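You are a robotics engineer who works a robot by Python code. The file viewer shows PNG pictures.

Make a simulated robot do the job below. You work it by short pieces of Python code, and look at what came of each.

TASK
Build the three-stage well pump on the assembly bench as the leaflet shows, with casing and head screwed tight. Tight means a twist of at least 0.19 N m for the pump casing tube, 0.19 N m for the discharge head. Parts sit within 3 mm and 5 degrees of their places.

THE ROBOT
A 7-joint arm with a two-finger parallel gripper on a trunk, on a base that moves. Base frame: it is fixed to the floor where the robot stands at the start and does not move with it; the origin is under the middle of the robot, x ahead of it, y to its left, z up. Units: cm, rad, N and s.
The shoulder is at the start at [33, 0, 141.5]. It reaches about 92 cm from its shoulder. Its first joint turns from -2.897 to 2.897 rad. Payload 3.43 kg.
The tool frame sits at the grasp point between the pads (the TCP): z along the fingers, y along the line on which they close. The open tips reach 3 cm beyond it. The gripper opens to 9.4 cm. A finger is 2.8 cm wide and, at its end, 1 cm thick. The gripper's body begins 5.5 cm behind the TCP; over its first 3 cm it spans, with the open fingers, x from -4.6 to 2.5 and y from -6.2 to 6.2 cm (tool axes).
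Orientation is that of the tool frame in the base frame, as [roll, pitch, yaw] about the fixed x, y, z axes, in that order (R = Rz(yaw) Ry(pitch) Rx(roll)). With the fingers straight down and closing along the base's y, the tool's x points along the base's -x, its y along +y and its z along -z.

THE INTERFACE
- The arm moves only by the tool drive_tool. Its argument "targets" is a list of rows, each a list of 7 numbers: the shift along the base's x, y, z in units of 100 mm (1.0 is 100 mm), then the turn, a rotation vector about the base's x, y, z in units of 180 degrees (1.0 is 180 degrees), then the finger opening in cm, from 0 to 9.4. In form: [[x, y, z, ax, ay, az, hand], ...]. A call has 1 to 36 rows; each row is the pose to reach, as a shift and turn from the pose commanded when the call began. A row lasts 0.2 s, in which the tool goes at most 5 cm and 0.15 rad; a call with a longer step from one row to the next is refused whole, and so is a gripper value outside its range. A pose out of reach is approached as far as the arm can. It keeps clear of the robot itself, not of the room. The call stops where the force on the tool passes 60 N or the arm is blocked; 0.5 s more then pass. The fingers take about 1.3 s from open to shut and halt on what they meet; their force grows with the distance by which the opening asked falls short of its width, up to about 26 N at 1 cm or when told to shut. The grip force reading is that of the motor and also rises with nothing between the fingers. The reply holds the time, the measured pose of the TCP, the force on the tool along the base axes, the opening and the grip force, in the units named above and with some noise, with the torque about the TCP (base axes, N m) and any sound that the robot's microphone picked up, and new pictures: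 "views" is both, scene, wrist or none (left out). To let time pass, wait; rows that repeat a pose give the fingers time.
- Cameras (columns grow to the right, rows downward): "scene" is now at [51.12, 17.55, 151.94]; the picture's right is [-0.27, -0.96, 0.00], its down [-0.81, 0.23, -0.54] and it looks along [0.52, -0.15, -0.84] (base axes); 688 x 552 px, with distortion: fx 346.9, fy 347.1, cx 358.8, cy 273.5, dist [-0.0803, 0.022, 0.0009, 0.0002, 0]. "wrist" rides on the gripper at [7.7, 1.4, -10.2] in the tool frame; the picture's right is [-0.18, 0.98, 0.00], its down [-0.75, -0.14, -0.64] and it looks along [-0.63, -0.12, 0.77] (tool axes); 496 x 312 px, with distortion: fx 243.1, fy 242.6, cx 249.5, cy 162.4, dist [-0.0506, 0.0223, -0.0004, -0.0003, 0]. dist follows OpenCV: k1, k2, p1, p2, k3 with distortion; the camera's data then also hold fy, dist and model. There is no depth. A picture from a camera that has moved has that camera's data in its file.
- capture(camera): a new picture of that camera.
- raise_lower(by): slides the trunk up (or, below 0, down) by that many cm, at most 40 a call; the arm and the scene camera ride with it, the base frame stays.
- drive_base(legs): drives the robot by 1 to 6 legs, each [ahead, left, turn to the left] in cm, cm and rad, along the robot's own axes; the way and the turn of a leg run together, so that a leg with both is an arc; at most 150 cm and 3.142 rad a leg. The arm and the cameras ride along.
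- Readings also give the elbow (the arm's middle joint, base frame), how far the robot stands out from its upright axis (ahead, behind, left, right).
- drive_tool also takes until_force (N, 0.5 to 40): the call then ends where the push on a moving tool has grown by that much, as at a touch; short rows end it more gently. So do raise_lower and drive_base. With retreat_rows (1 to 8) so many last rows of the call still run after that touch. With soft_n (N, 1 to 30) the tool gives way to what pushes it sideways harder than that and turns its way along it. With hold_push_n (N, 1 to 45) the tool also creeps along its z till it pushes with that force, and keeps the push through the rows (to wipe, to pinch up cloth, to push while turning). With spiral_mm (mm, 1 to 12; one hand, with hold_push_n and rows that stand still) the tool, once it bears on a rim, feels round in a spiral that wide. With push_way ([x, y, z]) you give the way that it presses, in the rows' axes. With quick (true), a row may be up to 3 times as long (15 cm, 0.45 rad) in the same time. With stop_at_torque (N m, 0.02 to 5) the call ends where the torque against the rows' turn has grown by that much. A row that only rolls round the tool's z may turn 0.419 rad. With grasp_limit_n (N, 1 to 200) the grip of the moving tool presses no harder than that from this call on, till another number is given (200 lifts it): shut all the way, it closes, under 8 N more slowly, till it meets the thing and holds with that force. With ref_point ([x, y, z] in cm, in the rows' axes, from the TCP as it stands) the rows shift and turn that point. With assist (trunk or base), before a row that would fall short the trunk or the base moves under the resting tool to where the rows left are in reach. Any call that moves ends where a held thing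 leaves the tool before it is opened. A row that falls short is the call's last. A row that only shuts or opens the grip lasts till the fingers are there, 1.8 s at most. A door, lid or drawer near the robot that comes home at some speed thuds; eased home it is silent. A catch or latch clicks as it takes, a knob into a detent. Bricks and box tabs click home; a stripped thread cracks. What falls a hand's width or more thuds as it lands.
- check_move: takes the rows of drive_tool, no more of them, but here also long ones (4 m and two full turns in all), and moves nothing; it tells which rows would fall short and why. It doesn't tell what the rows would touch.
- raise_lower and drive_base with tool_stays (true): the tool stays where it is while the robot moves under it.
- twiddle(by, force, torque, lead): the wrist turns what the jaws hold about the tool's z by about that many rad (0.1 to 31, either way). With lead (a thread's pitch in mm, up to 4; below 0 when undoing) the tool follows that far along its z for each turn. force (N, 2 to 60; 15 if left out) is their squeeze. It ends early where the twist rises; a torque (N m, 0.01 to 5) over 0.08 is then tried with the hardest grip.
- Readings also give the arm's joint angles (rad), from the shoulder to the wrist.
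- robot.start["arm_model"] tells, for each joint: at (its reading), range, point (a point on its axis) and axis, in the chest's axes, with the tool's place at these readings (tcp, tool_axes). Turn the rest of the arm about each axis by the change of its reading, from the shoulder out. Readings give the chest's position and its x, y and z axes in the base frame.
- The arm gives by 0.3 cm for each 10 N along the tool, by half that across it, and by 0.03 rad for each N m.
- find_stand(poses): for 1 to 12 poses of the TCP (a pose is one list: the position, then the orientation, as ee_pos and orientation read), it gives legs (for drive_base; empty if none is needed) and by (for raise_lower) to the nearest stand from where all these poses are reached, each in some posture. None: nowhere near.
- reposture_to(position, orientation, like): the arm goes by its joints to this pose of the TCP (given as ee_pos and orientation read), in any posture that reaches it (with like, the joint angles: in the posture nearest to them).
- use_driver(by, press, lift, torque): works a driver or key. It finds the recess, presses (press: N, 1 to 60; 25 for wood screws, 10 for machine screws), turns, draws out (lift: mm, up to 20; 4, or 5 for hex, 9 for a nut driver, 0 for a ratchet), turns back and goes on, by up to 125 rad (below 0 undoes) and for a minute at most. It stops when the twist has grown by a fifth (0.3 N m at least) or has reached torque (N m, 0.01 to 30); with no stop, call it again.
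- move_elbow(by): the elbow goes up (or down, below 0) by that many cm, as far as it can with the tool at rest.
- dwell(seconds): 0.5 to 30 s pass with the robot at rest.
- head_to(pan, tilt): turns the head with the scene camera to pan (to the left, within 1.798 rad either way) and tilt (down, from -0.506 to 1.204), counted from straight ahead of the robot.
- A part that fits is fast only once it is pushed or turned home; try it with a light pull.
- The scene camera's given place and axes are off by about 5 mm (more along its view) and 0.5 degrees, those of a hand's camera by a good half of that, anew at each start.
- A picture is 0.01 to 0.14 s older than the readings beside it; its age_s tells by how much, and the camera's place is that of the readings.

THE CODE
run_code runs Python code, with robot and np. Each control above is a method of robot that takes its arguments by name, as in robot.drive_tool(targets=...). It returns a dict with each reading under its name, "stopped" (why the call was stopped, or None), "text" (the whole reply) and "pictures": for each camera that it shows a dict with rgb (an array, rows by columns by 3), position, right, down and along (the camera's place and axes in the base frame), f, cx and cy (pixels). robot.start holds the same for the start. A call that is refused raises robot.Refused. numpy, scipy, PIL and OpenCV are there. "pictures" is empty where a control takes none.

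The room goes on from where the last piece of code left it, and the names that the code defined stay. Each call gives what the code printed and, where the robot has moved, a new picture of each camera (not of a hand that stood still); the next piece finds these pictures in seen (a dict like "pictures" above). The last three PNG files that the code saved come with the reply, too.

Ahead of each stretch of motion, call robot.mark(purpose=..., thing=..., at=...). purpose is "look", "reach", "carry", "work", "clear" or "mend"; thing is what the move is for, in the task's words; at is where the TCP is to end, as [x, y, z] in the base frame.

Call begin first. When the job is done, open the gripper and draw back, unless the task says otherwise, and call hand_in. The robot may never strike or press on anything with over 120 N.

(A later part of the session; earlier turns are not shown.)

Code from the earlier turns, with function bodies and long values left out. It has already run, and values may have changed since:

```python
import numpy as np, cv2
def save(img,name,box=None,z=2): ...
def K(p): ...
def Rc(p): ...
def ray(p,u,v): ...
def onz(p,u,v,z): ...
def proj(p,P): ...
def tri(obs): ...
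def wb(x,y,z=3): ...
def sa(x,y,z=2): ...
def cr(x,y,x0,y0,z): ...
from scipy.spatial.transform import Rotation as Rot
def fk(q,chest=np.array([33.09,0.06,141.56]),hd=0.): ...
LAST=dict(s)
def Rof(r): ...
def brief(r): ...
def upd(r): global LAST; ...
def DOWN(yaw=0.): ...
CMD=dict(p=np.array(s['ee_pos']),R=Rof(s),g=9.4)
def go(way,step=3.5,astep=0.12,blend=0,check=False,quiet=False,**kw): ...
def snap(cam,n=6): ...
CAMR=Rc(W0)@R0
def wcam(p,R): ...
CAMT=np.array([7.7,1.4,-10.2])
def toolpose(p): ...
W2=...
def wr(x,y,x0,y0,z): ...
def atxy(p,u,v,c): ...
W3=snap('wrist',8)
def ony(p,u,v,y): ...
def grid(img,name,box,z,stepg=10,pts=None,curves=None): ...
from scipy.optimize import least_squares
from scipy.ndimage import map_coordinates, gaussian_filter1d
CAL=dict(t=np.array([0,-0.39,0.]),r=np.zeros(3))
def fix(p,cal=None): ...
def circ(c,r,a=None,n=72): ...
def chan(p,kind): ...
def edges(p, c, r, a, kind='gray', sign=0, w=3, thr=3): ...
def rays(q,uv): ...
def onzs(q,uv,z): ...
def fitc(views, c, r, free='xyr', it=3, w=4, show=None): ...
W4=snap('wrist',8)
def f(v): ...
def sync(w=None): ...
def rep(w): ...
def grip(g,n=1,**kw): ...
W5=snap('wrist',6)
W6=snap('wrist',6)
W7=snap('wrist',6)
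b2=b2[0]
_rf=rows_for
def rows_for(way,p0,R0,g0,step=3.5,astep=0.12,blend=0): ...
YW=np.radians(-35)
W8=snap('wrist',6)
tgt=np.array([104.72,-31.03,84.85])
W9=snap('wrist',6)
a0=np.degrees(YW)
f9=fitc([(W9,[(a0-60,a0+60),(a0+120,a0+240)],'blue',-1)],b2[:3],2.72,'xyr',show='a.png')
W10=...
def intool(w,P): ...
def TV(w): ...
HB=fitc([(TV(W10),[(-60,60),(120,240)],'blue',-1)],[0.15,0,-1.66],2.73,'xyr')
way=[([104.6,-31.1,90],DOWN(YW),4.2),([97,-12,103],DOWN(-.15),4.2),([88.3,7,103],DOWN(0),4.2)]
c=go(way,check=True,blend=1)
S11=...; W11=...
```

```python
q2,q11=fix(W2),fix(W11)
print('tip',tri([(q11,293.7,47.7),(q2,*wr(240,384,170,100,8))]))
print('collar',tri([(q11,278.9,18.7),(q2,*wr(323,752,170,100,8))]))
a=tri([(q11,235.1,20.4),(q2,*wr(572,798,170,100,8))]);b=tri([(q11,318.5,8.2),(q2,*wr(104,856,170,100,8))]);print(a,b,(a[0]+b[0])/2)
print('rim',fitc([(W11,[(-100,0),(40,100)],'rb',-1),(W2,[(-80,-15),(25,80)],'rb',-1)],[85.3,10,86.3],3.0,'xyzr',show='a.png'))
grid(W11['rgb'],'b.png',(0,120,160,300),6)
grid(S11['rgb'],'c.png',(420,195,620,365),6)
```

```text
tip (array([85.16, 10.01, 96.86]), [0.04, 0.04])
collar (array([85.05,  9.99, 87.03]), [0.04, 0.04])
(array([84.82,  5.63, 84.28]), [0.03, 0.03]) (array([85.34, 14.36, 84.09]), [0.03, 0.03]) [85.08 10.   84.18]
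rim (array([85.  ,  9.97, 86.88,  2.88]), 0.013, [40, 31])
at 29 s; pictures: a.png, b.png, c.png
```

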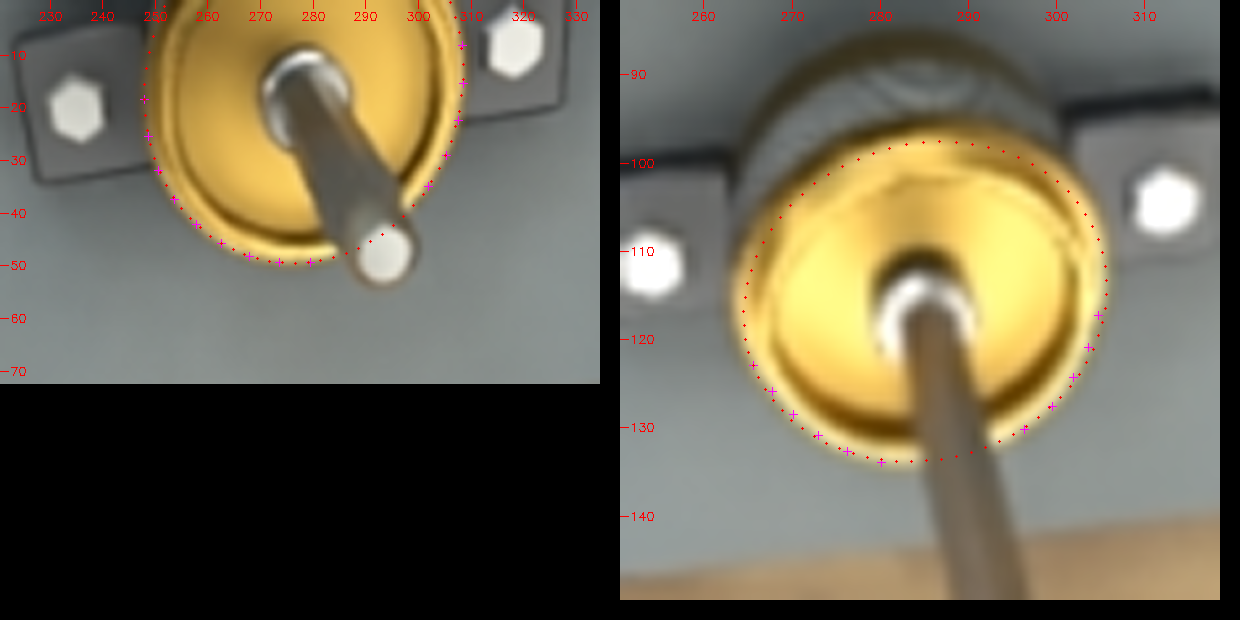

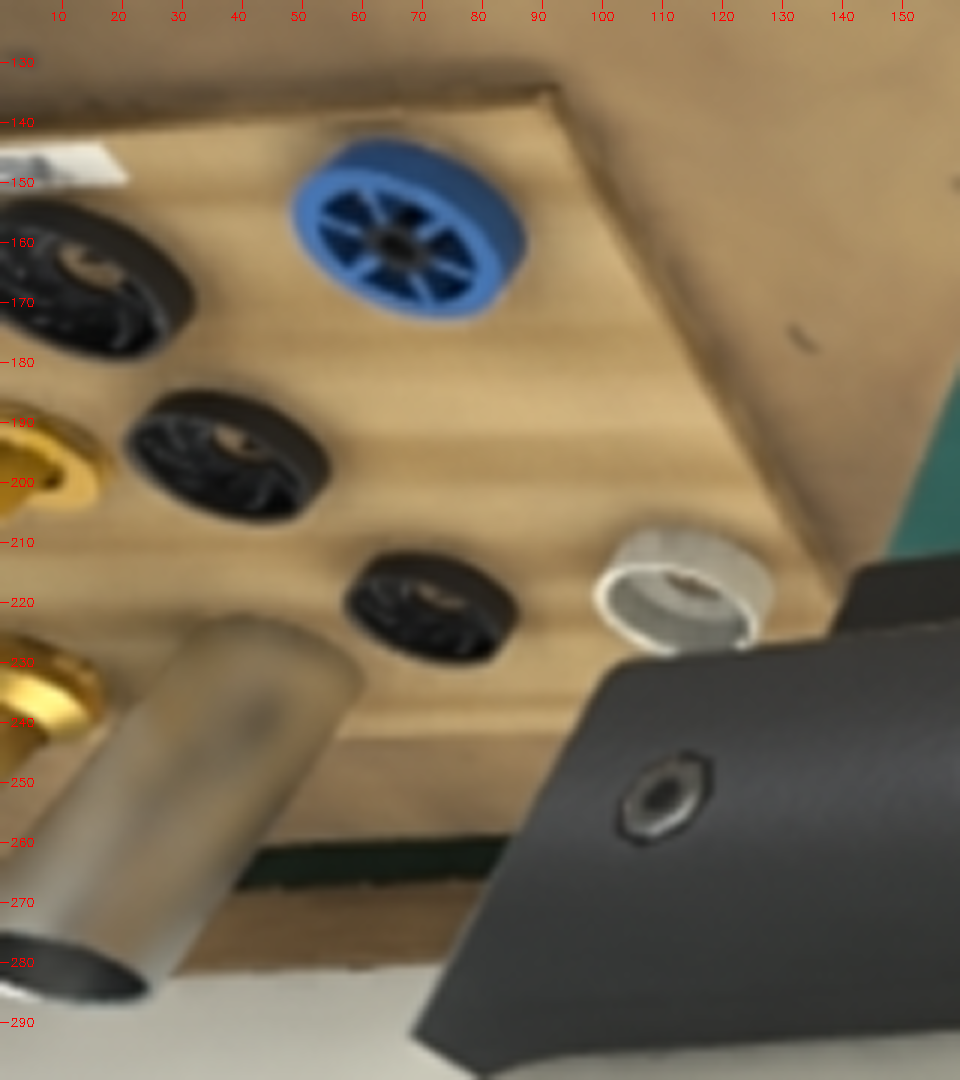

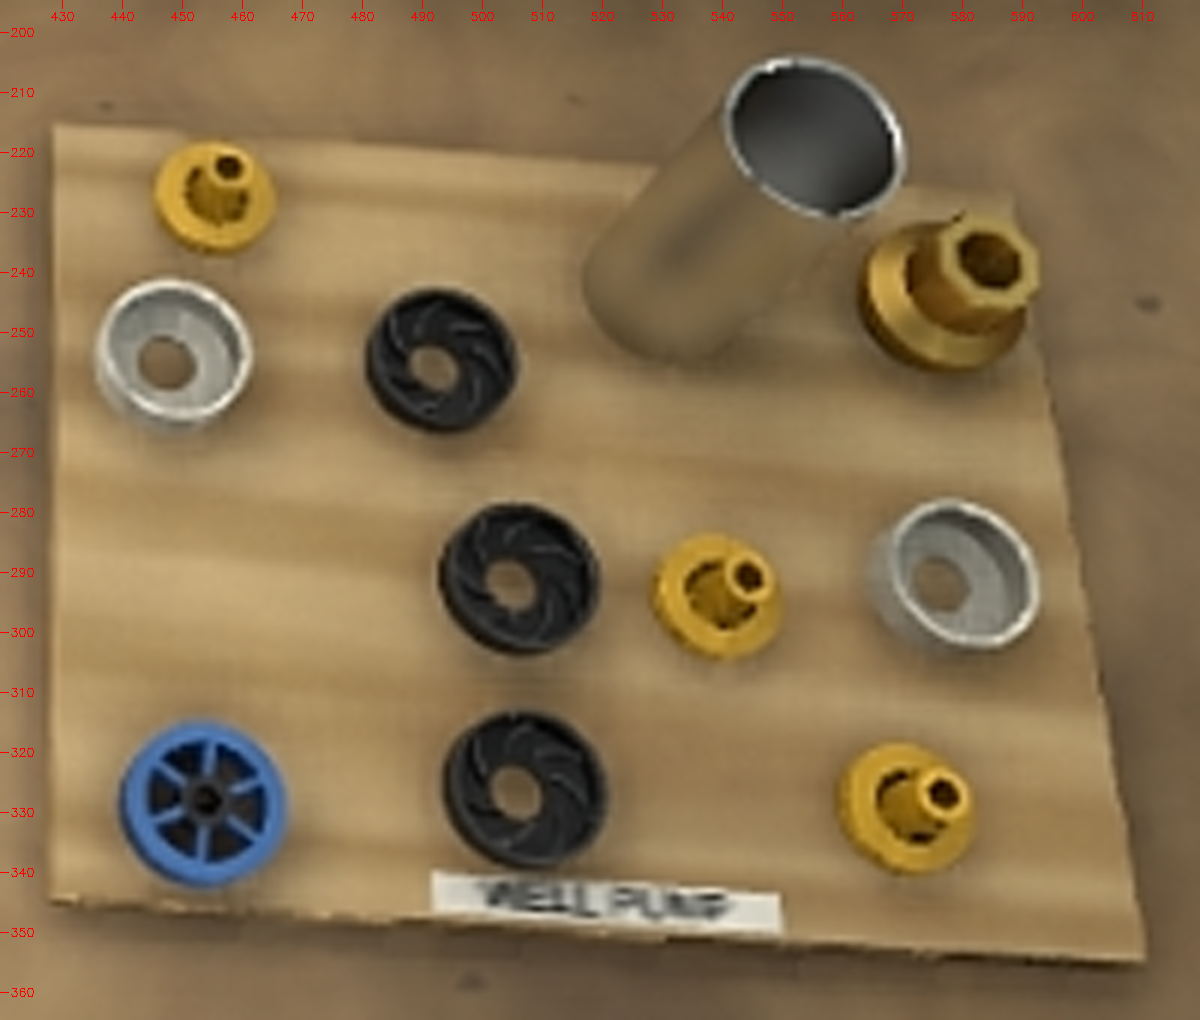

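```python
AX=np.array([85.1,10.0])
sync(W11)
robot.mark(purpose='carry',thing='first stage bowl',at=[84.93,10.04,91.4])
go([([85.3,9.7,102.5],DOWN(0),4.2),([84.95,10.04,101.4],DOWN(0),4.2)],step=1.5,blend=.5)
W12=snap('wrist',8);rep(W12)
print('rim',fitc([(W12,[(60,100),(-100,-60)],'rb',-1)],[85.0,10,86.88],2.88,'xy'))
go([([84.93,10.04,92.2],DOWN(0),4.2)],step=.5,until_force=4)
W13=snap('wrist',10);rep(W13)
grid(W12['rgb'],'a.png',(180,0,330,180),6)
grid(W13['rgb'],'b.png',(170,40,340,230),6)
```

```text
t 30.5 pos [84.89, 10.05, 101.35] ori [-3.141, -0.002, -3.139] F [0.6, -0.6, 0.1] M [-0.01, -0.03, 0.04] open 5.23 gf 16.0 
  q [-2.007, 1.534, 2.101, 1.801, -1.398, -1.066, 0.145] elbow [56.2, 8.54, 138.23] stopped None
tool [84.967, 10.247, 101.32] rot mrad [-1.0, -1.1, 3.6]
rim (array([84.94, 10.22, 86.88,  2.88]), 0.013, [20])
t 34.7 pos [84.95, 10.04, 92.18] ori [-3.14, -0.002, -3.139] F [0.2, 0.6, -0.5] M [0.02, -0.01, -0.02] open 5.23 gf 17.1 
  q [-1.958, 1.374, 2.201, 1.625, -1.293, -0.972, 0.176] elbow [58.22, 8.0, 132.16] stopped None
tool [84.944, 10.174, 92.034] rot mrad [-2.1, -0.1, 2.0]
at 35 s; pictures: scene, wrist, a.png, b.png
```

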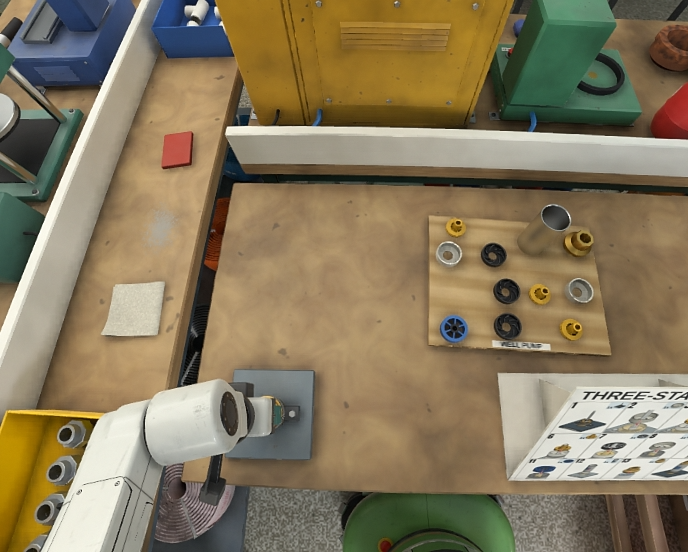

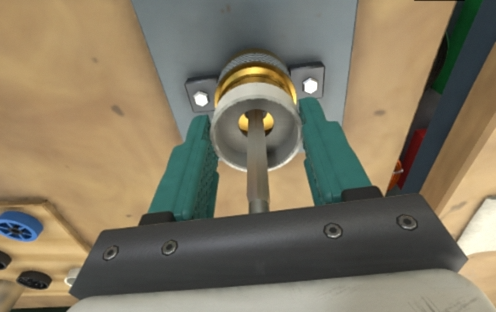

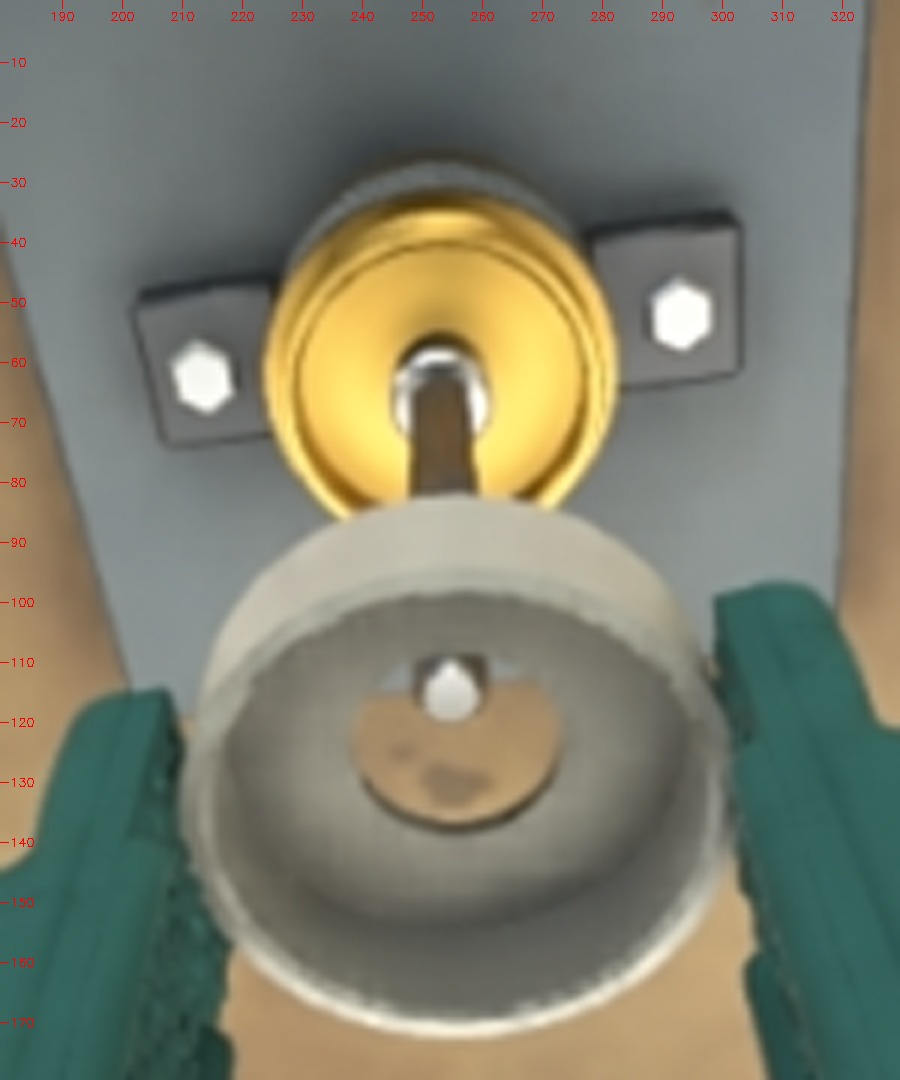

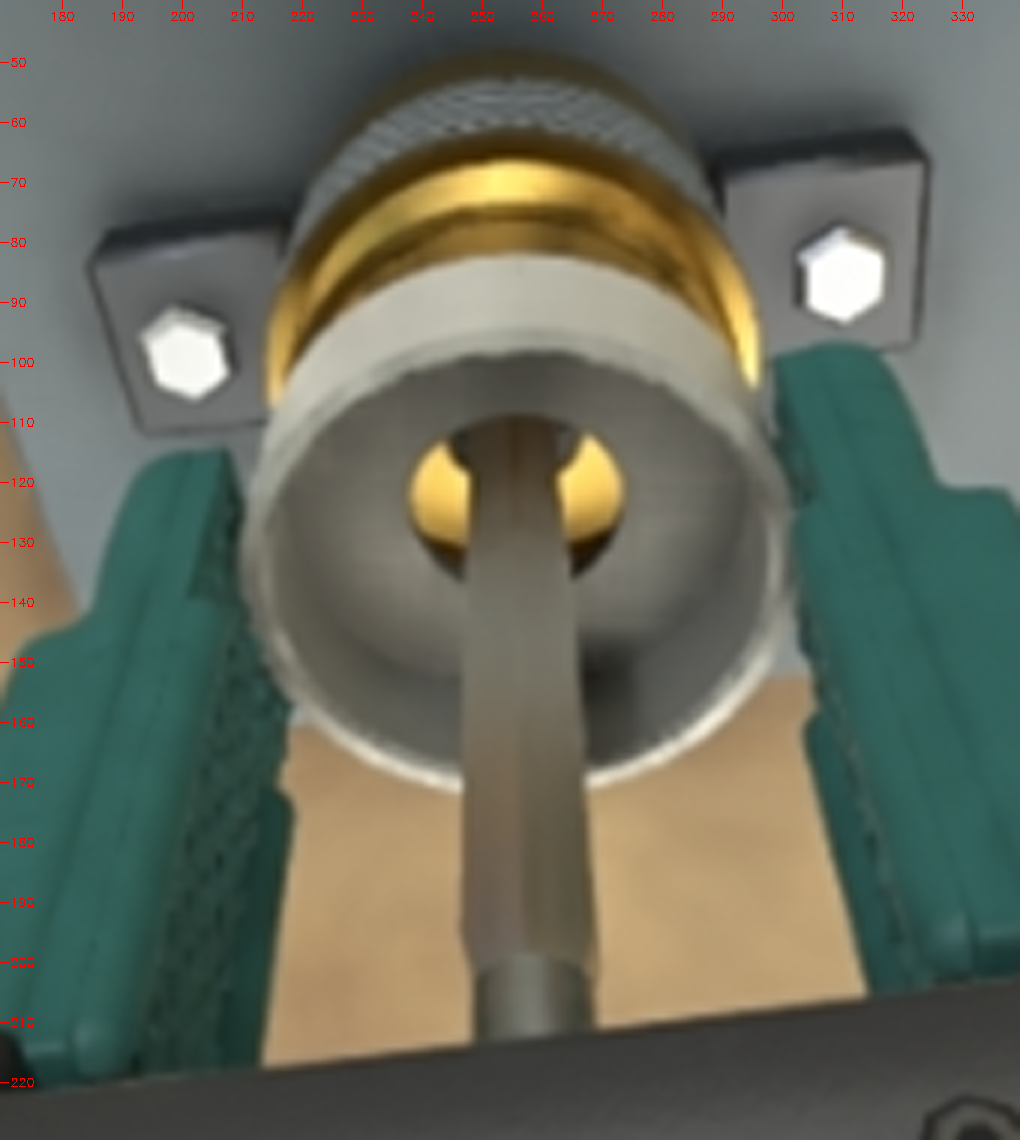

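```python
from scipy import ndimage as ndi
def blob(p,uv,h=10,kind='blue'):
    im=chan(p,kind);u,v=int(round(uv[0])),int(round(uv[1]));x0,y0=max(u-h,0),max(v-h,0)
    c=im[y0:v+h+1,x0:u+h+1];Z=8;cz=cv2.resize(c,None,fx=Z,fy=Z,interpolation=cv2.INTER_CUBIC)
    hi=np.percentile(c,93);lo=np.percentile(c,35);m=cz>(hi*.58+lo*.42)
    lab,n=ndi.label(m);k=1+np.argmax(ndi.sum(m,lab,range(1,n+1)));yy,xx=ndi.center_of_mass(lab==k)
    return np.array([x0+(xx+.5)/Z-.5,y0+(yy+.5)/Z-.5]),(lab==k).sum()/Z/Z
BO=np.array([[84.82,5.63,84.2],[85.34,14.36,84.2]])
V=[W2,W11,W12,W13]
OB=[]
for w in V:
    o=[blob(w,uv,h=7 if w is W2 else 11) for uv in proj(fix(w),BO)];print(o);OB.append([x[0] for x in o])
TIP=[blob(W2,wr(240,384,170,100,8),6)[0],blob(W11,(293.7,47.7),7)[0],np.array([254.6,115.3]),None];print(TIP)
def f(v):
    cx,cy,bz,hw,ya,tz=v[:6];cal=dict(t=CAL['t'],r=v[6:9]);res=[v[6:9]/.005]
    Bp=np.array([[cx+s_*hw*-np.sin(ya),cy+s_*hw*np.cos(ya),bz] for s_ in(-1,1)])
    for i,w in enumerate(V):
        q=fix(w,cal);d=v[9+3*i:12+3*i];q['position']=q['position']+d;res.append(d/(.2 if i==0 else .08))
        res.append((proj(q,Bp)-OB[i]).ravel()/.2)
        if TIP[i] is not None: res.append((proj(q,[cx,cy,tz])[0]-TIP[i])/.3)
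    return np.concatenate(res)
so=least_squares(f,np.r_[85.1,10,84.2,4.37,-.06,96.86,np.zeros(15)]);print(so.x[:9].round(4).tolist(),so.x[9:].reshape(-1,3),so.cost)
print(np.sqrt(np.diag(np.linalg.inv(so.jac.T@so.jac)))[:9].round(4).tolist())
print('hole',fitc([(TV(W12),[(-110,110)],'rb',-1)],[0.15,0,-3.15],1.09,'xyr',w=2),fitc([(TV(W10),[(-180,180)],'blue',1)],[0.15,0,-3.15],1.09,'xyr',w=2))
```

```text
[(array([253.95, 111.73]), np.float64(35.4375)), (array([312.46, 104.61]), np.float64(35.8125))]
[(array([235.11,  20.68]), np.float64(82.328125)), (array([318.47,   8.07]), np.float64(89.375))]
[(array([213.33,  62.81]), np.float64(70.734375)), (array([293.12,  52.29]), np.float64(76.296875))]
[(array([200.56,  99.33]), np.float64(118.046875)), (array([310.14,  85.93]), np.float64(133.859375))]
[array([295.55, 163.61]), array([293.75,  47.81]), array([254.6, 115.3]), None]
[85.2718, 10.1132, 83.8255, 4.4184, -0.0523, 96.7544, -0.0006, -0.0031, 0.0001] [[-0.15  0.11  0.01]
 [ 0.03  0.05 -0.02]
 [-0.03 -0.06  0.  ]
 [ 0.02 -0.01  0.01]] 2.5127186042976684
[0.1029, 0.0639, 0.2283, 0.0404, 0.005, 0.1382, 0.0012, 0.0025, 0.0047]
hole (array([-0.01, -0.01, -3.15,  1.08]), 0.008, [55]) (array([ 0.14, -0.03, -3.15,  1.1 ]), 0.005, [90])
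at 35 s; pictures: none, as the robot has not moved
```

```python
print(np.array([p['pictures']['wrist']['position'] for p in W13['raw']]).T, seen['wrist']['position'], robot.capture(camera='wrist')['pictures']['wrist']['position'])
EE=[np.array(x) for x in([75.0,7.08,106.88],[88.23,6.91,103.07],[84.89,10.05,101.35],[84.95,10.04,92.18])]
CM=[None,np.array([88.304,6.987,103.107]),np.array([84.95,10.04,101.4]),np.array([84.93,10.04,92.2])]
TP=[toolpose(w)[0] for w in V]
def f2(v):
    P=[TP[i]+v[9+3*i:12+3*i] for i in range(4)]
    return np.concatenate([f(v)]+[(P[i]-EE[i])/.08 for i in(1,2,3)]+[(P[3]-P[2]-CM[3]+CM[2])/.05,(P[2]-P[1]-CM[2]+CM[1])/.08])
so=least_squares(f2,so.x);print(so.x[:9].round(4).tolist(),so.x[9:].reshape(-1,3),so.cost)
print(np.sqrt(np.diag(np.linalg.inv(so.jac.T@so.jac)))[:9].round(4).tolist())
FB=so.x.copy()
CAL['r']=FB[6:9].copy()
print('axis-tool',FB[:2]-(TP[3]+FB[18:21])[:2])
print(fitc([(TV(W10),[(-60,60),(120,240)],'blue',-1)],[0.15,0,-1.66],2.73,'xyr'))
print('b2 first',fitc([(W3,[(-130,120)],'blue',-1),(W4,[(-180,180)],'blue',-1)],[107.73,-28.6,83.1],2.72,'xyzr'))
print('b2 later',fitc([(W7,[(-180,180)],'blue',-1),(W8,[(-180,180)],'blue',-1),(W9,[(-95,25),(85,205)],'blue',-1)],b2[:3],2.72,'xyzr'))
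def shifted(w,d):
    o=dict(w);o['position']=w['position']+d;return o
Vs=[shifted(w,FB[9+3*i:12+3*i]) for i,w in enumerate(V)]
print('rim',fitc([(Vs[1],[(-100,0),(40,100)],'rb',-1),(Vs[0],[(-80,-15),(25,80)],'rb',-1),(Vs[2],[(-90,-60),(45,80)],'rb',-1)],[85.25,10.1,86.7],2.9,'xyzr',show='a.png'))
print('inner',fitc([(Vs[1],[(-90,0),(45,90)],'gray',1),(Vs[0],[(-70,-15),(25,70)],'gray',1)],[85.25,10.1,86.7],2.55,'zr',w=2,show='b.png'))
```

```text
[[ 77.24  77.24  77.24  77.24  77.24  77.24  77.24  77.24  77.24  77.24]
 [ 11.58  11.58  11.58  11.58  11.58  11.58  11.58  11.58  11.58  11.58]
 [102.23 102.23 102.23 102.23 102.23 102.23 102.23 102.23 102.23 102.23]] [ 77.24  11.58 102.23] [ 77.24  11.58 102.23]
[85.1691, 10.0472, 84.0418, 4.3845, -0.0526, 96.8932, -0.0006, -0.0023, 0.0005] [[-0.1   0.07  0.01]
 [-0.01  0.01 -0.04]
 [-0.04 -0.13  0.01]
 [-0.01 -0.08  0.09]] 6.974444654986038
[0.0819, 0.0534, 0.1524, 0.0285, 0.0048, 0.1053, 0.0011, 0.0022, 0.0045]
axis-tool [ 0.23 -0.04]
(array([ 0.21, -0.03, -1.66,  2.74]), 0.006, [59])
b2 first (array([107.8 , -28.59,  83.05,   2.73]), 0.01, [63, 90])
b2 later (array([104.52, -30.98,  83.59,   2.64]), 0.028, [90, 89, 58])
rim (array([85.11, 10.03, 86.74,  2.87]), 0.028, [40, 31, 17])
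inner (array([85.25, 10.1 , 86.53,  2.5 ]), 0.04, [35, 26])
at 35 s; pictures: a.png, b.png
```

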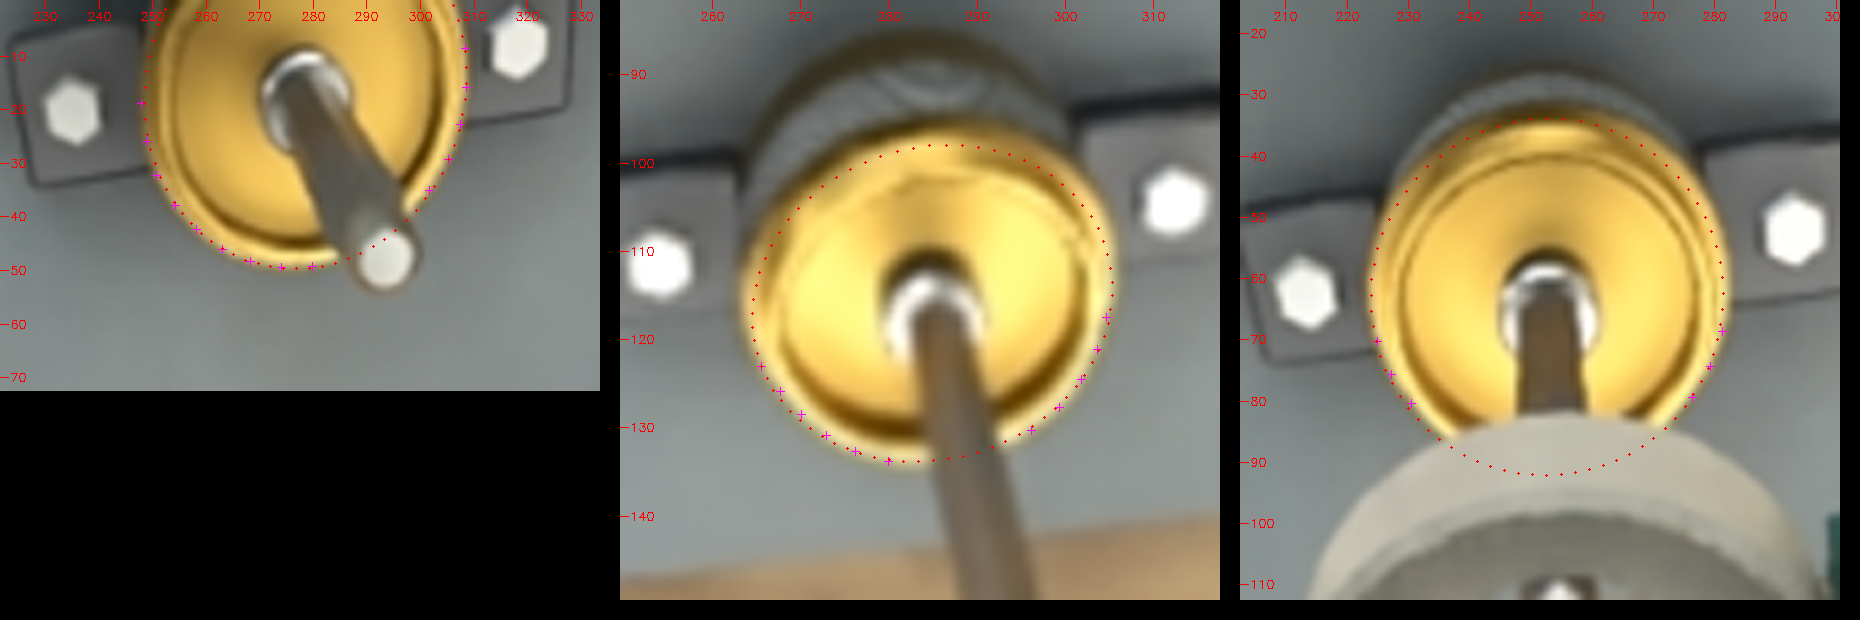

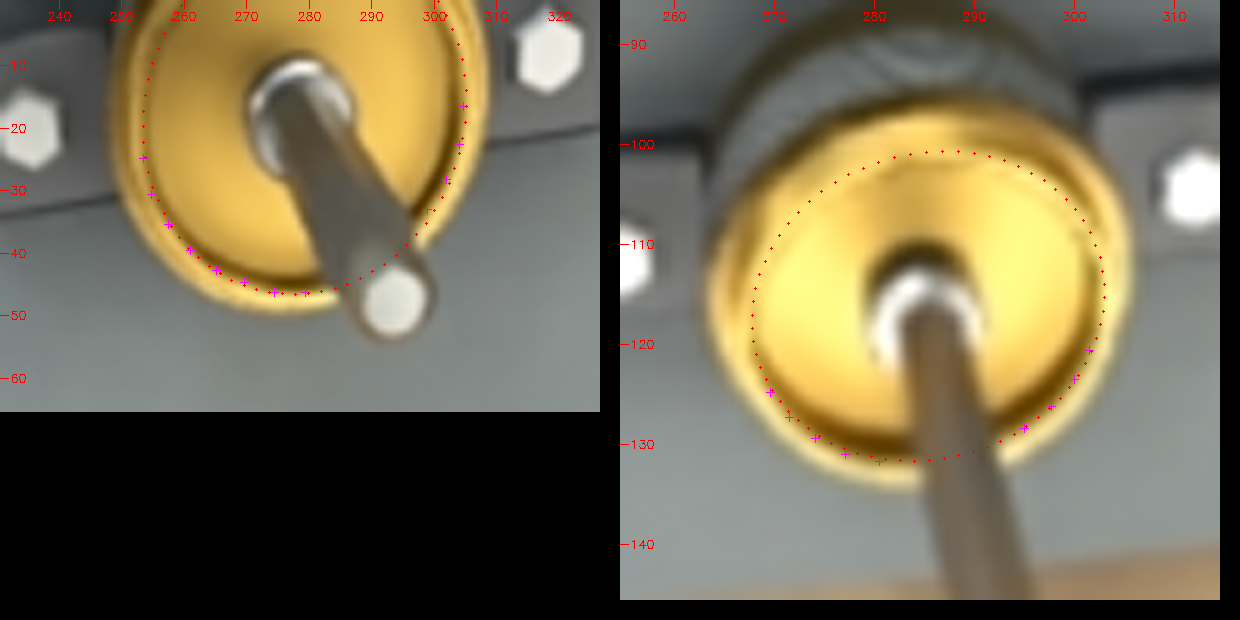

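```python
AX=FB[:2].copy();BO=np.array([[FB[0]-s_*FB[3]*np.sin(FB[4]),FB[1]+s_*FB[3]*np.cos(FB[4]),FB[2]] for s_ in(-1,1)])
def loc(w,verbose=True):
    q=fix(w);uv=proj(q,BO);h=int(np.linalg.norm(uv[0]-uv[1])/10)+1
    o=[blob(w,x,h=h) for x in uv];ob=np.array([x[0] for x in o])
    def g(d):
        z=dict(q);z['position']=q['position']+d;return np.r_[(proj(z,BO)-ob).ravel()/.2,d/.1]
    so=least_squares(g,np.zeros(3));o2=shifted(w,so.x)
    if verbose: print('loc shift',so.x,'cost',round(so.cost,1),'areas',[round(x[1]) for x in o],'tool',toolpose(o2)[0])
    return o2
def sounds(r): 
    known=('time_s','ee_pos','orientation','wrist_force','moment','opening','gripper_force','joint angles','elbow','joints allow','trunk','robot x','stands out','chest','head pan')
    x=[l for l in r['text'].split('\n') if not l.startswith(known)]
    if x: print('  >>',x)
_b=brief
def brief(r): _b(r);sounds(r)
go([(CMD['p']+[0.01,0,-0.85],DOWN(0),4.2)],step=.3,until_force=2.5)
W14=snap('wrist',6);loc(W14)
if not LAST['stopped']:
    robot.mark(purpose='clear',thing='first stage bowl',at=CMD['p'].tolist())
    grip(5.8)
    W15=snap('wrist',10);L=loc(W15)
    grid(W15['rgb'],'a.png',(170,40,340,230),6,curves=[proj(fix(L),circ([*AX,88.3],2.72))])
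```

```text
t 36.0 pos [85.07, 10.06, 91.23] ori [-3.141, -0.002, -3.139] F [0.3, 0.3, -0.7] M [0.01, 0.01, -0.02] open 5.23 gf 16.9 
  q [-1.953, 1.356, 2.206, 1.602, -1.285, -0.963, 0.183] elbow [58.89, 8.06, 131.38] stopped None
loc shift [-0.13 -0.06 -0.01] cost 1.5 areas [128, 149] tool [85.01 10.15 91.25]
t 37.0 pos [85.05, 10.03, 91.23] ori [-3.141, -0.002, -3.139] F [0.5, -0.1, 0.0] M [-0.01, 0.02, -0.02] open 5.82 gf 0.1 
  q [-1.953, 1.358, 2.204, 1.607, -1.285, -0.965, 0.18] elbow [58.89, 8.06, 131.38] stopped None
  >> ['mean force: [-0.11, -0.18, -0.04]']
loc shift [-0.05  0.08  0.13] cost 2.7 areas [126, 150] tool [85.04 10.07 91.3 ]
at 37 s; pictures: scene, wrist, a.png
```

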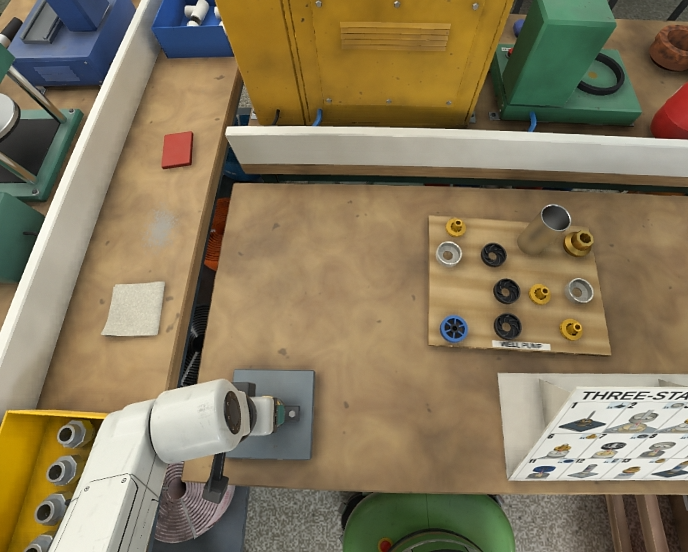

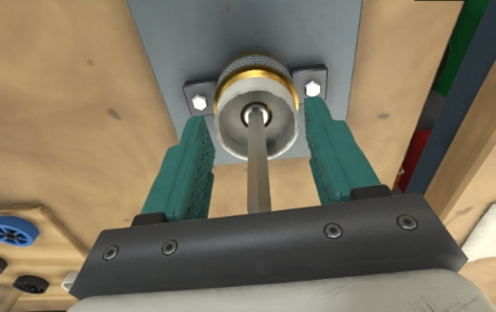

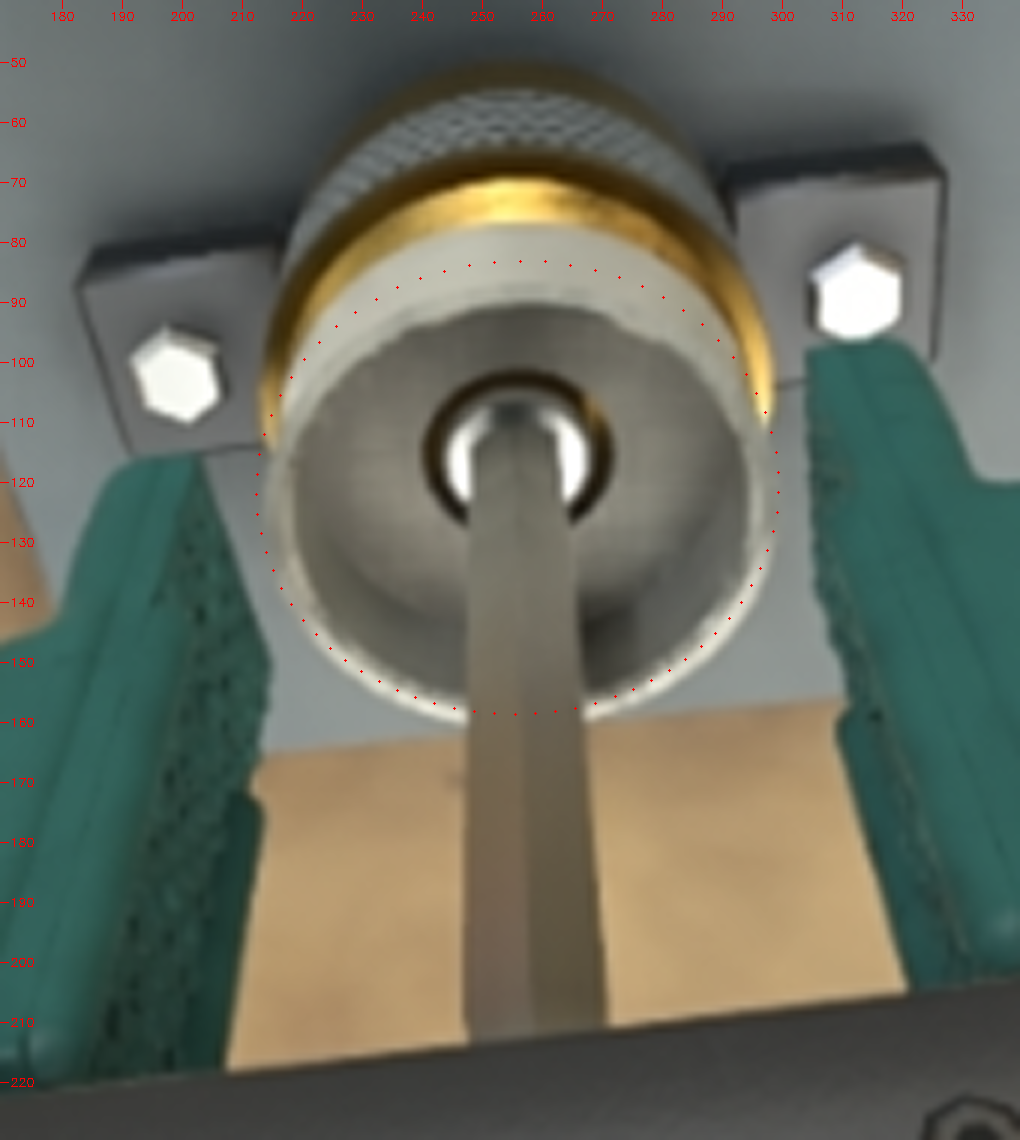

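```python
def multi(w,c,feats,free='xyzab',it=3,w0=3,show=None,z=6):
    # feats: (dz,r,angles,kind,sign); pose c=(x,y,z of top), tilts a (about x), b (about y)
    x=np.r_[c[:3],0,0.].astype(float);idx=['xyzab'.index(k) for k in free];q=fix(w)
    for k in range(it):
        Rm=Rot.from_rotvec([x[3],x[4],0]);E=[]
        def local(x):
            Rm=Rot.from_rotvec([x[3],x[4],0]);o=dict(q);o['position']=Rm.inv().apply(q['position']-x[:3])
            o['right'],o['down'],o['along']=Rm.inv().apply(Rc(q));o['rgb']=np.vstack([q['rgb'],q['rgb'][-1:]]);return o
        o=local(x)
        E=[edges(o,[0,0,dz],r,np.radians(np.concatenate([np.arange(a,b,4) for a,b in an])),kd,sg,w=w0 if k==0 else 1.5) for dz,r,an,kd,sg in feats]
        def f(v):
            y=x.copy();y[idx]=v;o=local(y)
            return np.concatenate([np.linalg.norm(onzs(o,e,ft[0])[:,:2],axis=1)-ft[1] for e,ft in zip(E,feats) if len(e)])
        so=least_squares(f,x[idx],loss='cauchy',f_scale=.03);x[idx]=so.x
    if show:
        o=local(x);cs=[proj(o,circ([0,0,ft[0]],ft[1])) for ft in feats];al=np.vstack(cs);lo=al.min(0)-20;hi=al.max(0)+20
        grid(w['rgb'],show,(*lo,*hi),z,curves=cs,pts=np.vstack(E)[::3])
    return x[:3].round(2).tolist(),np.degrees(x[3:]).round(1).tolist(),round(float(np.median(np.abs(so.fun))),3),[len(e) for e in E]
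T=TV(W14);cb=[0.21,-0.03]
F=[(0,2.74,[(-50,-18),(10,35)],'blue',-1),(0,2.48,[(110,240)],'gray',1),(-1.5,1.09,[(110,150),(200,245)],'blue',1),(-1.6,2.7,[(120,225)],'blue',-1)]
FB_=[]
for dz,r,an,kd,sg in F:
    o=fitc([(T,an,kd,sg)],[*cb,-1.66+dz],r,'r',w=2);print(o);FB_.append((dz,o[0][3],an,kd,sg))
FBOWL=FB_
print(multi(T,[*cb,-1.66],FBOWL))
print(multi(TV(W15),[0.2,0,-2.85],FBOWL),multi(TV(W15),[0.2,0,-2.85],FBOWL,'xyz'))
print(multi(L,[*AX,88.5],FBOWL,show='a.png',z=8))
for w in (W13,W15):
    g=chan(w,'gray')
    for v in (180,190,195): print(v,g[v,243:274].round(0).astype(int).tolist())
```

```text
(array([ 0.21, -0.03, -1.66,  2.73]), 0.006, [14])
(array([ 0.21, -0.03, -1.66,  2.53]), 0.011, [33])
(array([ 0.21, -0.03, -3.16,  1.01]), 0.048, [12])
(array([ 0.21, -0.03, -3.26,  2.77]), 0.007, [27])
([0.21, -0.04, -1.67], [0.5, -0.1], 0.01, [14, 33, 12, 27])
([0.42, -0.03, -3.11], [0.6, -0.4], 0.012, [15, 33, 9, 27]) ([0.41, -0.02, -3.08], [0.0, 0.0], 0.017, [15, 33, 14, 27])
([85.45, 10.03, 88.19], [0.4, -0.4], 0.011, [15, 33, 8, 27])
180 [151, 152, 154, 143, 101, 91, 93, 92, 94, 95, 96, 96, 97, 94, 87, 84, 83, 84, 84, 84, 81, 81, 80, 78, 85, 127, 159, 162, 160, 160, 160]
190 [148, 149, 150, 133, 98, 91, 91, 90, 90, 92, 94, 97, 98, 96, 86, 82, 81, 83, 86, 83, 81, 78, 78, 79, 76, 88, 138, 164, 166, 164, 162]
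195 [147, 147, 147, 126, 95, 90, 92, 92, 91, 92, 97, 98, 99, 98, 92, 87, 86, 87, 87, 86, 84, 82, 82, 82, 81, 86, 119, 160, 164, 162, 161]
180 [149, 149, 151, 148, 114, 96, 96, 95, 96, 97, 98, 98, 99, 98, 93, 87, 86, 86, 86, 85, 84, 85, 85, 85, 82, 94, 140, 157, 157, 158, 158]
190 [154, 154, 156, 153, 115, 95, 95, 96, 96, 96, 97, 97, 98, 97, 94, 84, 82, 82, 83, 82, 82, 81, 82, 81, 80, 77, 97, 157, 166, 163, 161]
195 [147, 148, 151, 147, 104, 93, 96, 95, 94, 95, 96, 97, 98, 97, 96, 84, 80, 81, 81, 80, 80, 80, 80, 79, 79, 78, 85, 131, 164, 166, 164]
at 37 s; pictures: a.png
```

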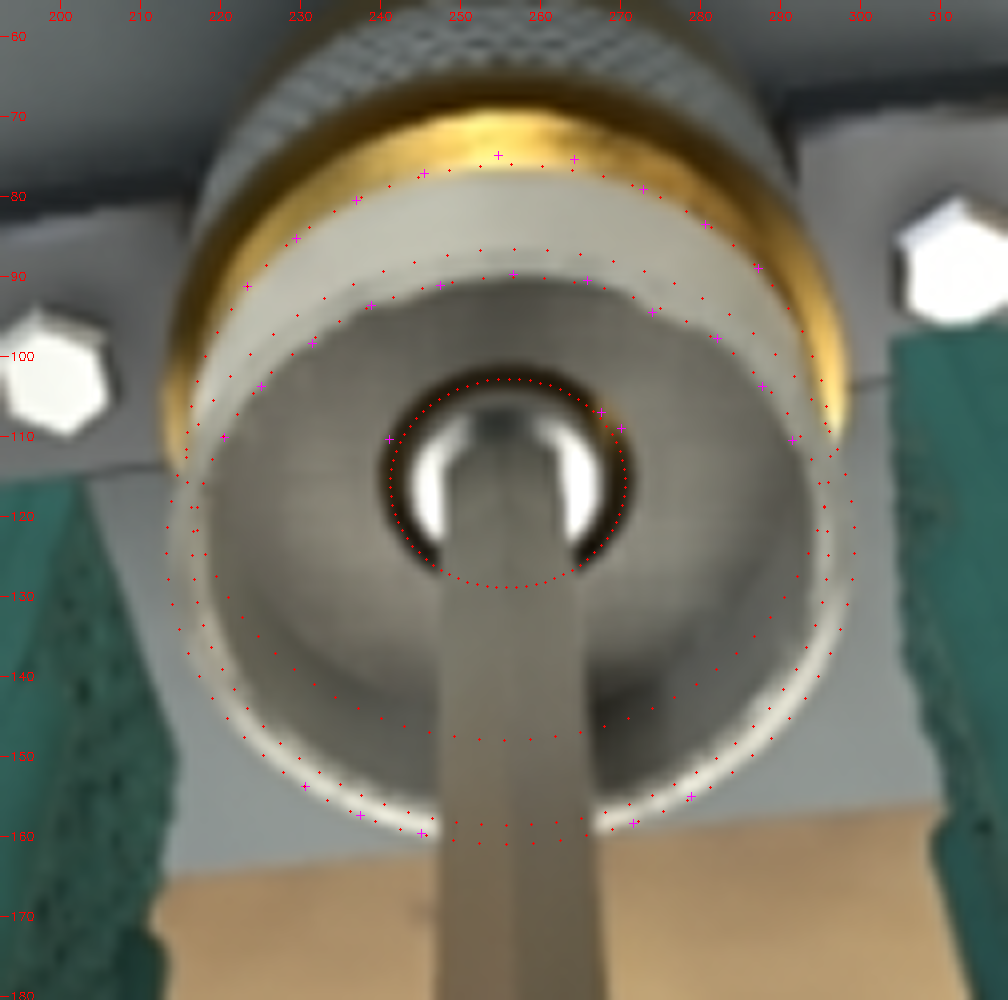

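```python
HEXS=np.radians(-3.7)
P=onzs(fix(W4),[(23,118.7),(27.3,115.5),(35.3,119),(39.3,124.8),(35.5,128.2),(27.3,125)],84.0);c=P.mean(0);d=P-c
print(c,np.linalg.norm(d,axis=1),np.degrees(np.angle(np.exp(6j*np.arctan2(d[:,1],d[:,0])).mean())/6))
robot.mark(purpose='clear',thing='first stage bowl',at=[89,9.3,100.5])
go([(CMD['p']+[0,0,3],DOWN(0),5.8),([89,9.3,100.5],DOWN(0),5.8)],step=2.2,blend=.7)
W16=snap('wrist',10);L16=loc(W16)
print(multi(L16,[*AX,88.4],[(0,2.73,[(-100,-10),(30,100)],'blue',-1),(0,2.48,[(30,350)],'gray',1)],'xy',show='a.png',z=10))
```

```text
[106.06 -46.38  84.  ] [0.57 0.57 0.54 0.56 0.58 0.57] -11.236208230385687
t 38.7 pos [88.98, 9.37, 100.36] ori [-3.141, -0.002, -3.139] F [-0.7, -0.2, 0.5] M [-0.02, -0.01, 0.01] open 5.82 gf 0.2 
  q [-1.906, 1.497, 2.082, 1.752, -1.389, -1.086, 0.082] elbow [59.95, 9.47, 137.3] stopped None
loc shift [-0.11 -0.07  0.  ] cost 1.8 areas [103, 103] tool [ 88.93   9.3  100.51]
([85.18, 10.04, 88.4], [0.0, 0.0], 0.023, [40, 50])
at 39 s; pictures: scene, wrist, a.png
```

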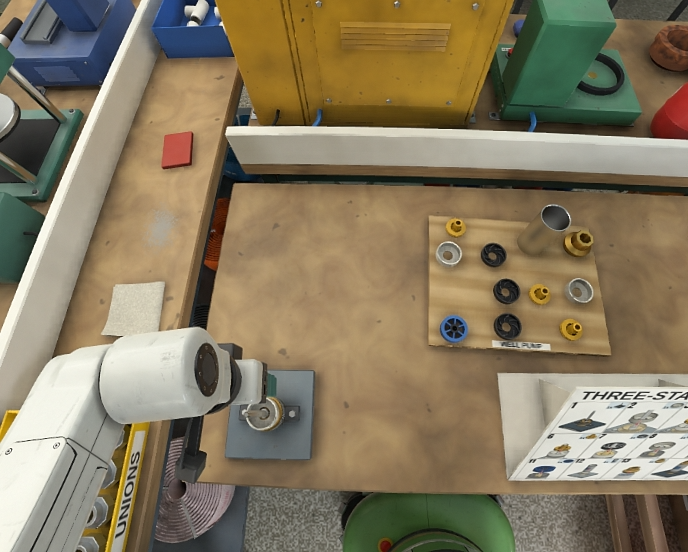

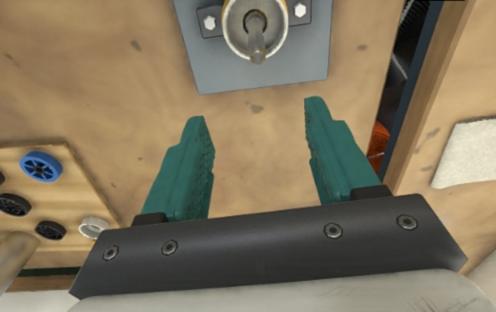

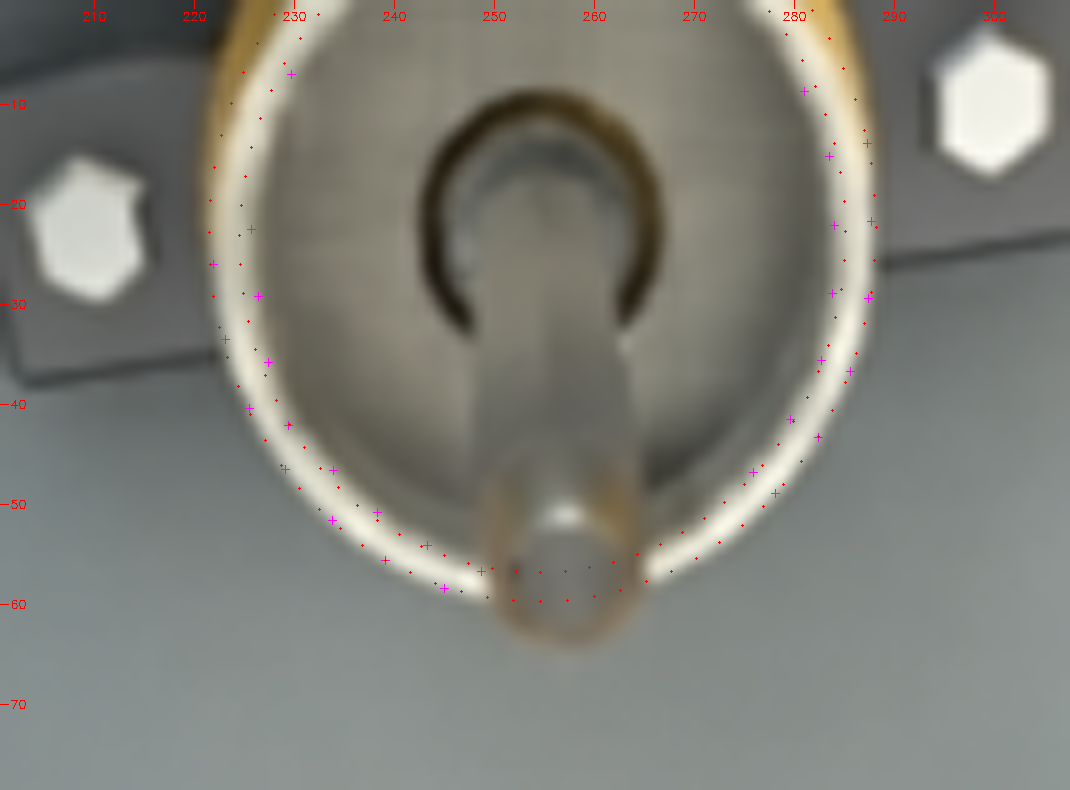

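```python
def hexfit(w,c,a0=None,show=None,z=14):
    q=fix(w);im=chan(w,'gray');c=np.array(c[:3],float)
    def hexr(a,y,af): return af/np.cos((a-y)%(np.pi/3)-np.pi/6)
    A=np.radians(np.arange(0,360,4));rr=np.arange(.25,.76,.01);pts=[]
    for a in A:
        P=np.c_[c[0]+rr*np.cos(a),c[1]+rr*np.sin(a),np.full(len(rr),c[2])];uv=proj(q,P)
        g=gaussian_filter1d(map_coordinates(im,[uv[:,1],uv[:,0]],order=3),2,order=1,mode='nearest');pts.append(P[np.argmax(g)])
    pts=np.array(pts);best=None
    for y0 in np.radians([-20,0,20]):
        def f(v):
            d=pts[:,:2]-v[:2];return np.linalg.norm(d,axis=1)-hexr(np.arctan2(d[:,1],d[:,0]),v[2],v[3])
        so=least_squares(f,[c[0],c[1],y0,.5],loss='cauchy',f_scale=.03)
        if best is None or so.cost<best.cost: best=so
    v=best.x;v[2]=(v[2]+np.pi/6)%(np.pi/3)-np.pi/6
    if show:
        r=hexr(A,v[2],v[3]);uv=proj(q,np.c_[v[0]+r*np.cos(A),v[1]+r*np.sin(A),np.full(len(A),c[2])]);m=uv.mean(0)
        grid(w['rgb'],show,(m[0]-42,m[1]-50,m[0]+42,m[1]+28),z,curves=[uv])
    print('hex',v[:2].round(3).tolist(),'yaw',round(np.degrees(v[2]),1),'af/2',round(v[3],3),'res',np.median(np.abs(best.fun)).round(3))
    return v
YW=np.radians(-7.5)
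robot.mark(purpose='reach',thing='first impeller',at=[106.1,-46.38,85.7])
way=[([103,-28,99],DOWN(YW*.7),3.4),([106.1,-46.38,93],DOWN(YW),3.4),([106.1,-46.38,88.7],DOWN(YW),3.4)]
c=go(way,check=True,blend=1)
if 'every row' in c['text']:
    go(way,blend=1)
    W17=snap('wrist',10);rep(W17)
    h=hexfit(W17,[106.1,-46.38,84.0]);h=hexfit(W17,[*h[:2],84.0],show='a.png')
    uv=proj(fix(W17),[*h[:2],84.0])[0]
    print(tri([(fix(W3),*wb(1375,803)),(fix(W4),31.3,121.8),(fix(W17),*uv)]))
    print('disc',fitc([(W17,[(-110,-40),(30,110)],'sat',-1),(W4,[(-200,-120),(-40,10)],'sat',-1),(W3,[(-200,-120),(-40,10)],'sat',-1)],[*h[:2],82.0],2.15,'xyzr',show='b.png'))
```

```text
20 every row is in reach
t 43.2 pos [106.36, -46.22, 88.39] ori [3.136, -0.007, 3.016] F [0.1, -0.7, -0.8] M [-0.01, 0.0, 0.02] open 3.4 gf 0.0 
  q [-0.485, 0.913, 1.773, 1.477, -0.92, -1.361, -1.012] elbow [96.37, -15.71, 118.46] stopped None
tool [106.454, -46.223, 88.497] rot mrad [5.3, 4.4, -125.1]
hex [106.27, -46.221] yaw -13.5 af/2 0.508 res 0.008
hex [106.282, -46.211] yaw -12.1 af/2 0.52 res 0.006
(array([106.09, -46.16,  84.17]), [0.06, 0.1, 0.1])
disc (array([106.11, -46.19,  81.86,   2.36]), 0.039, [38, 31, 33])
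at 43 s; pictures: scene, wrist, a.png, b.png
```

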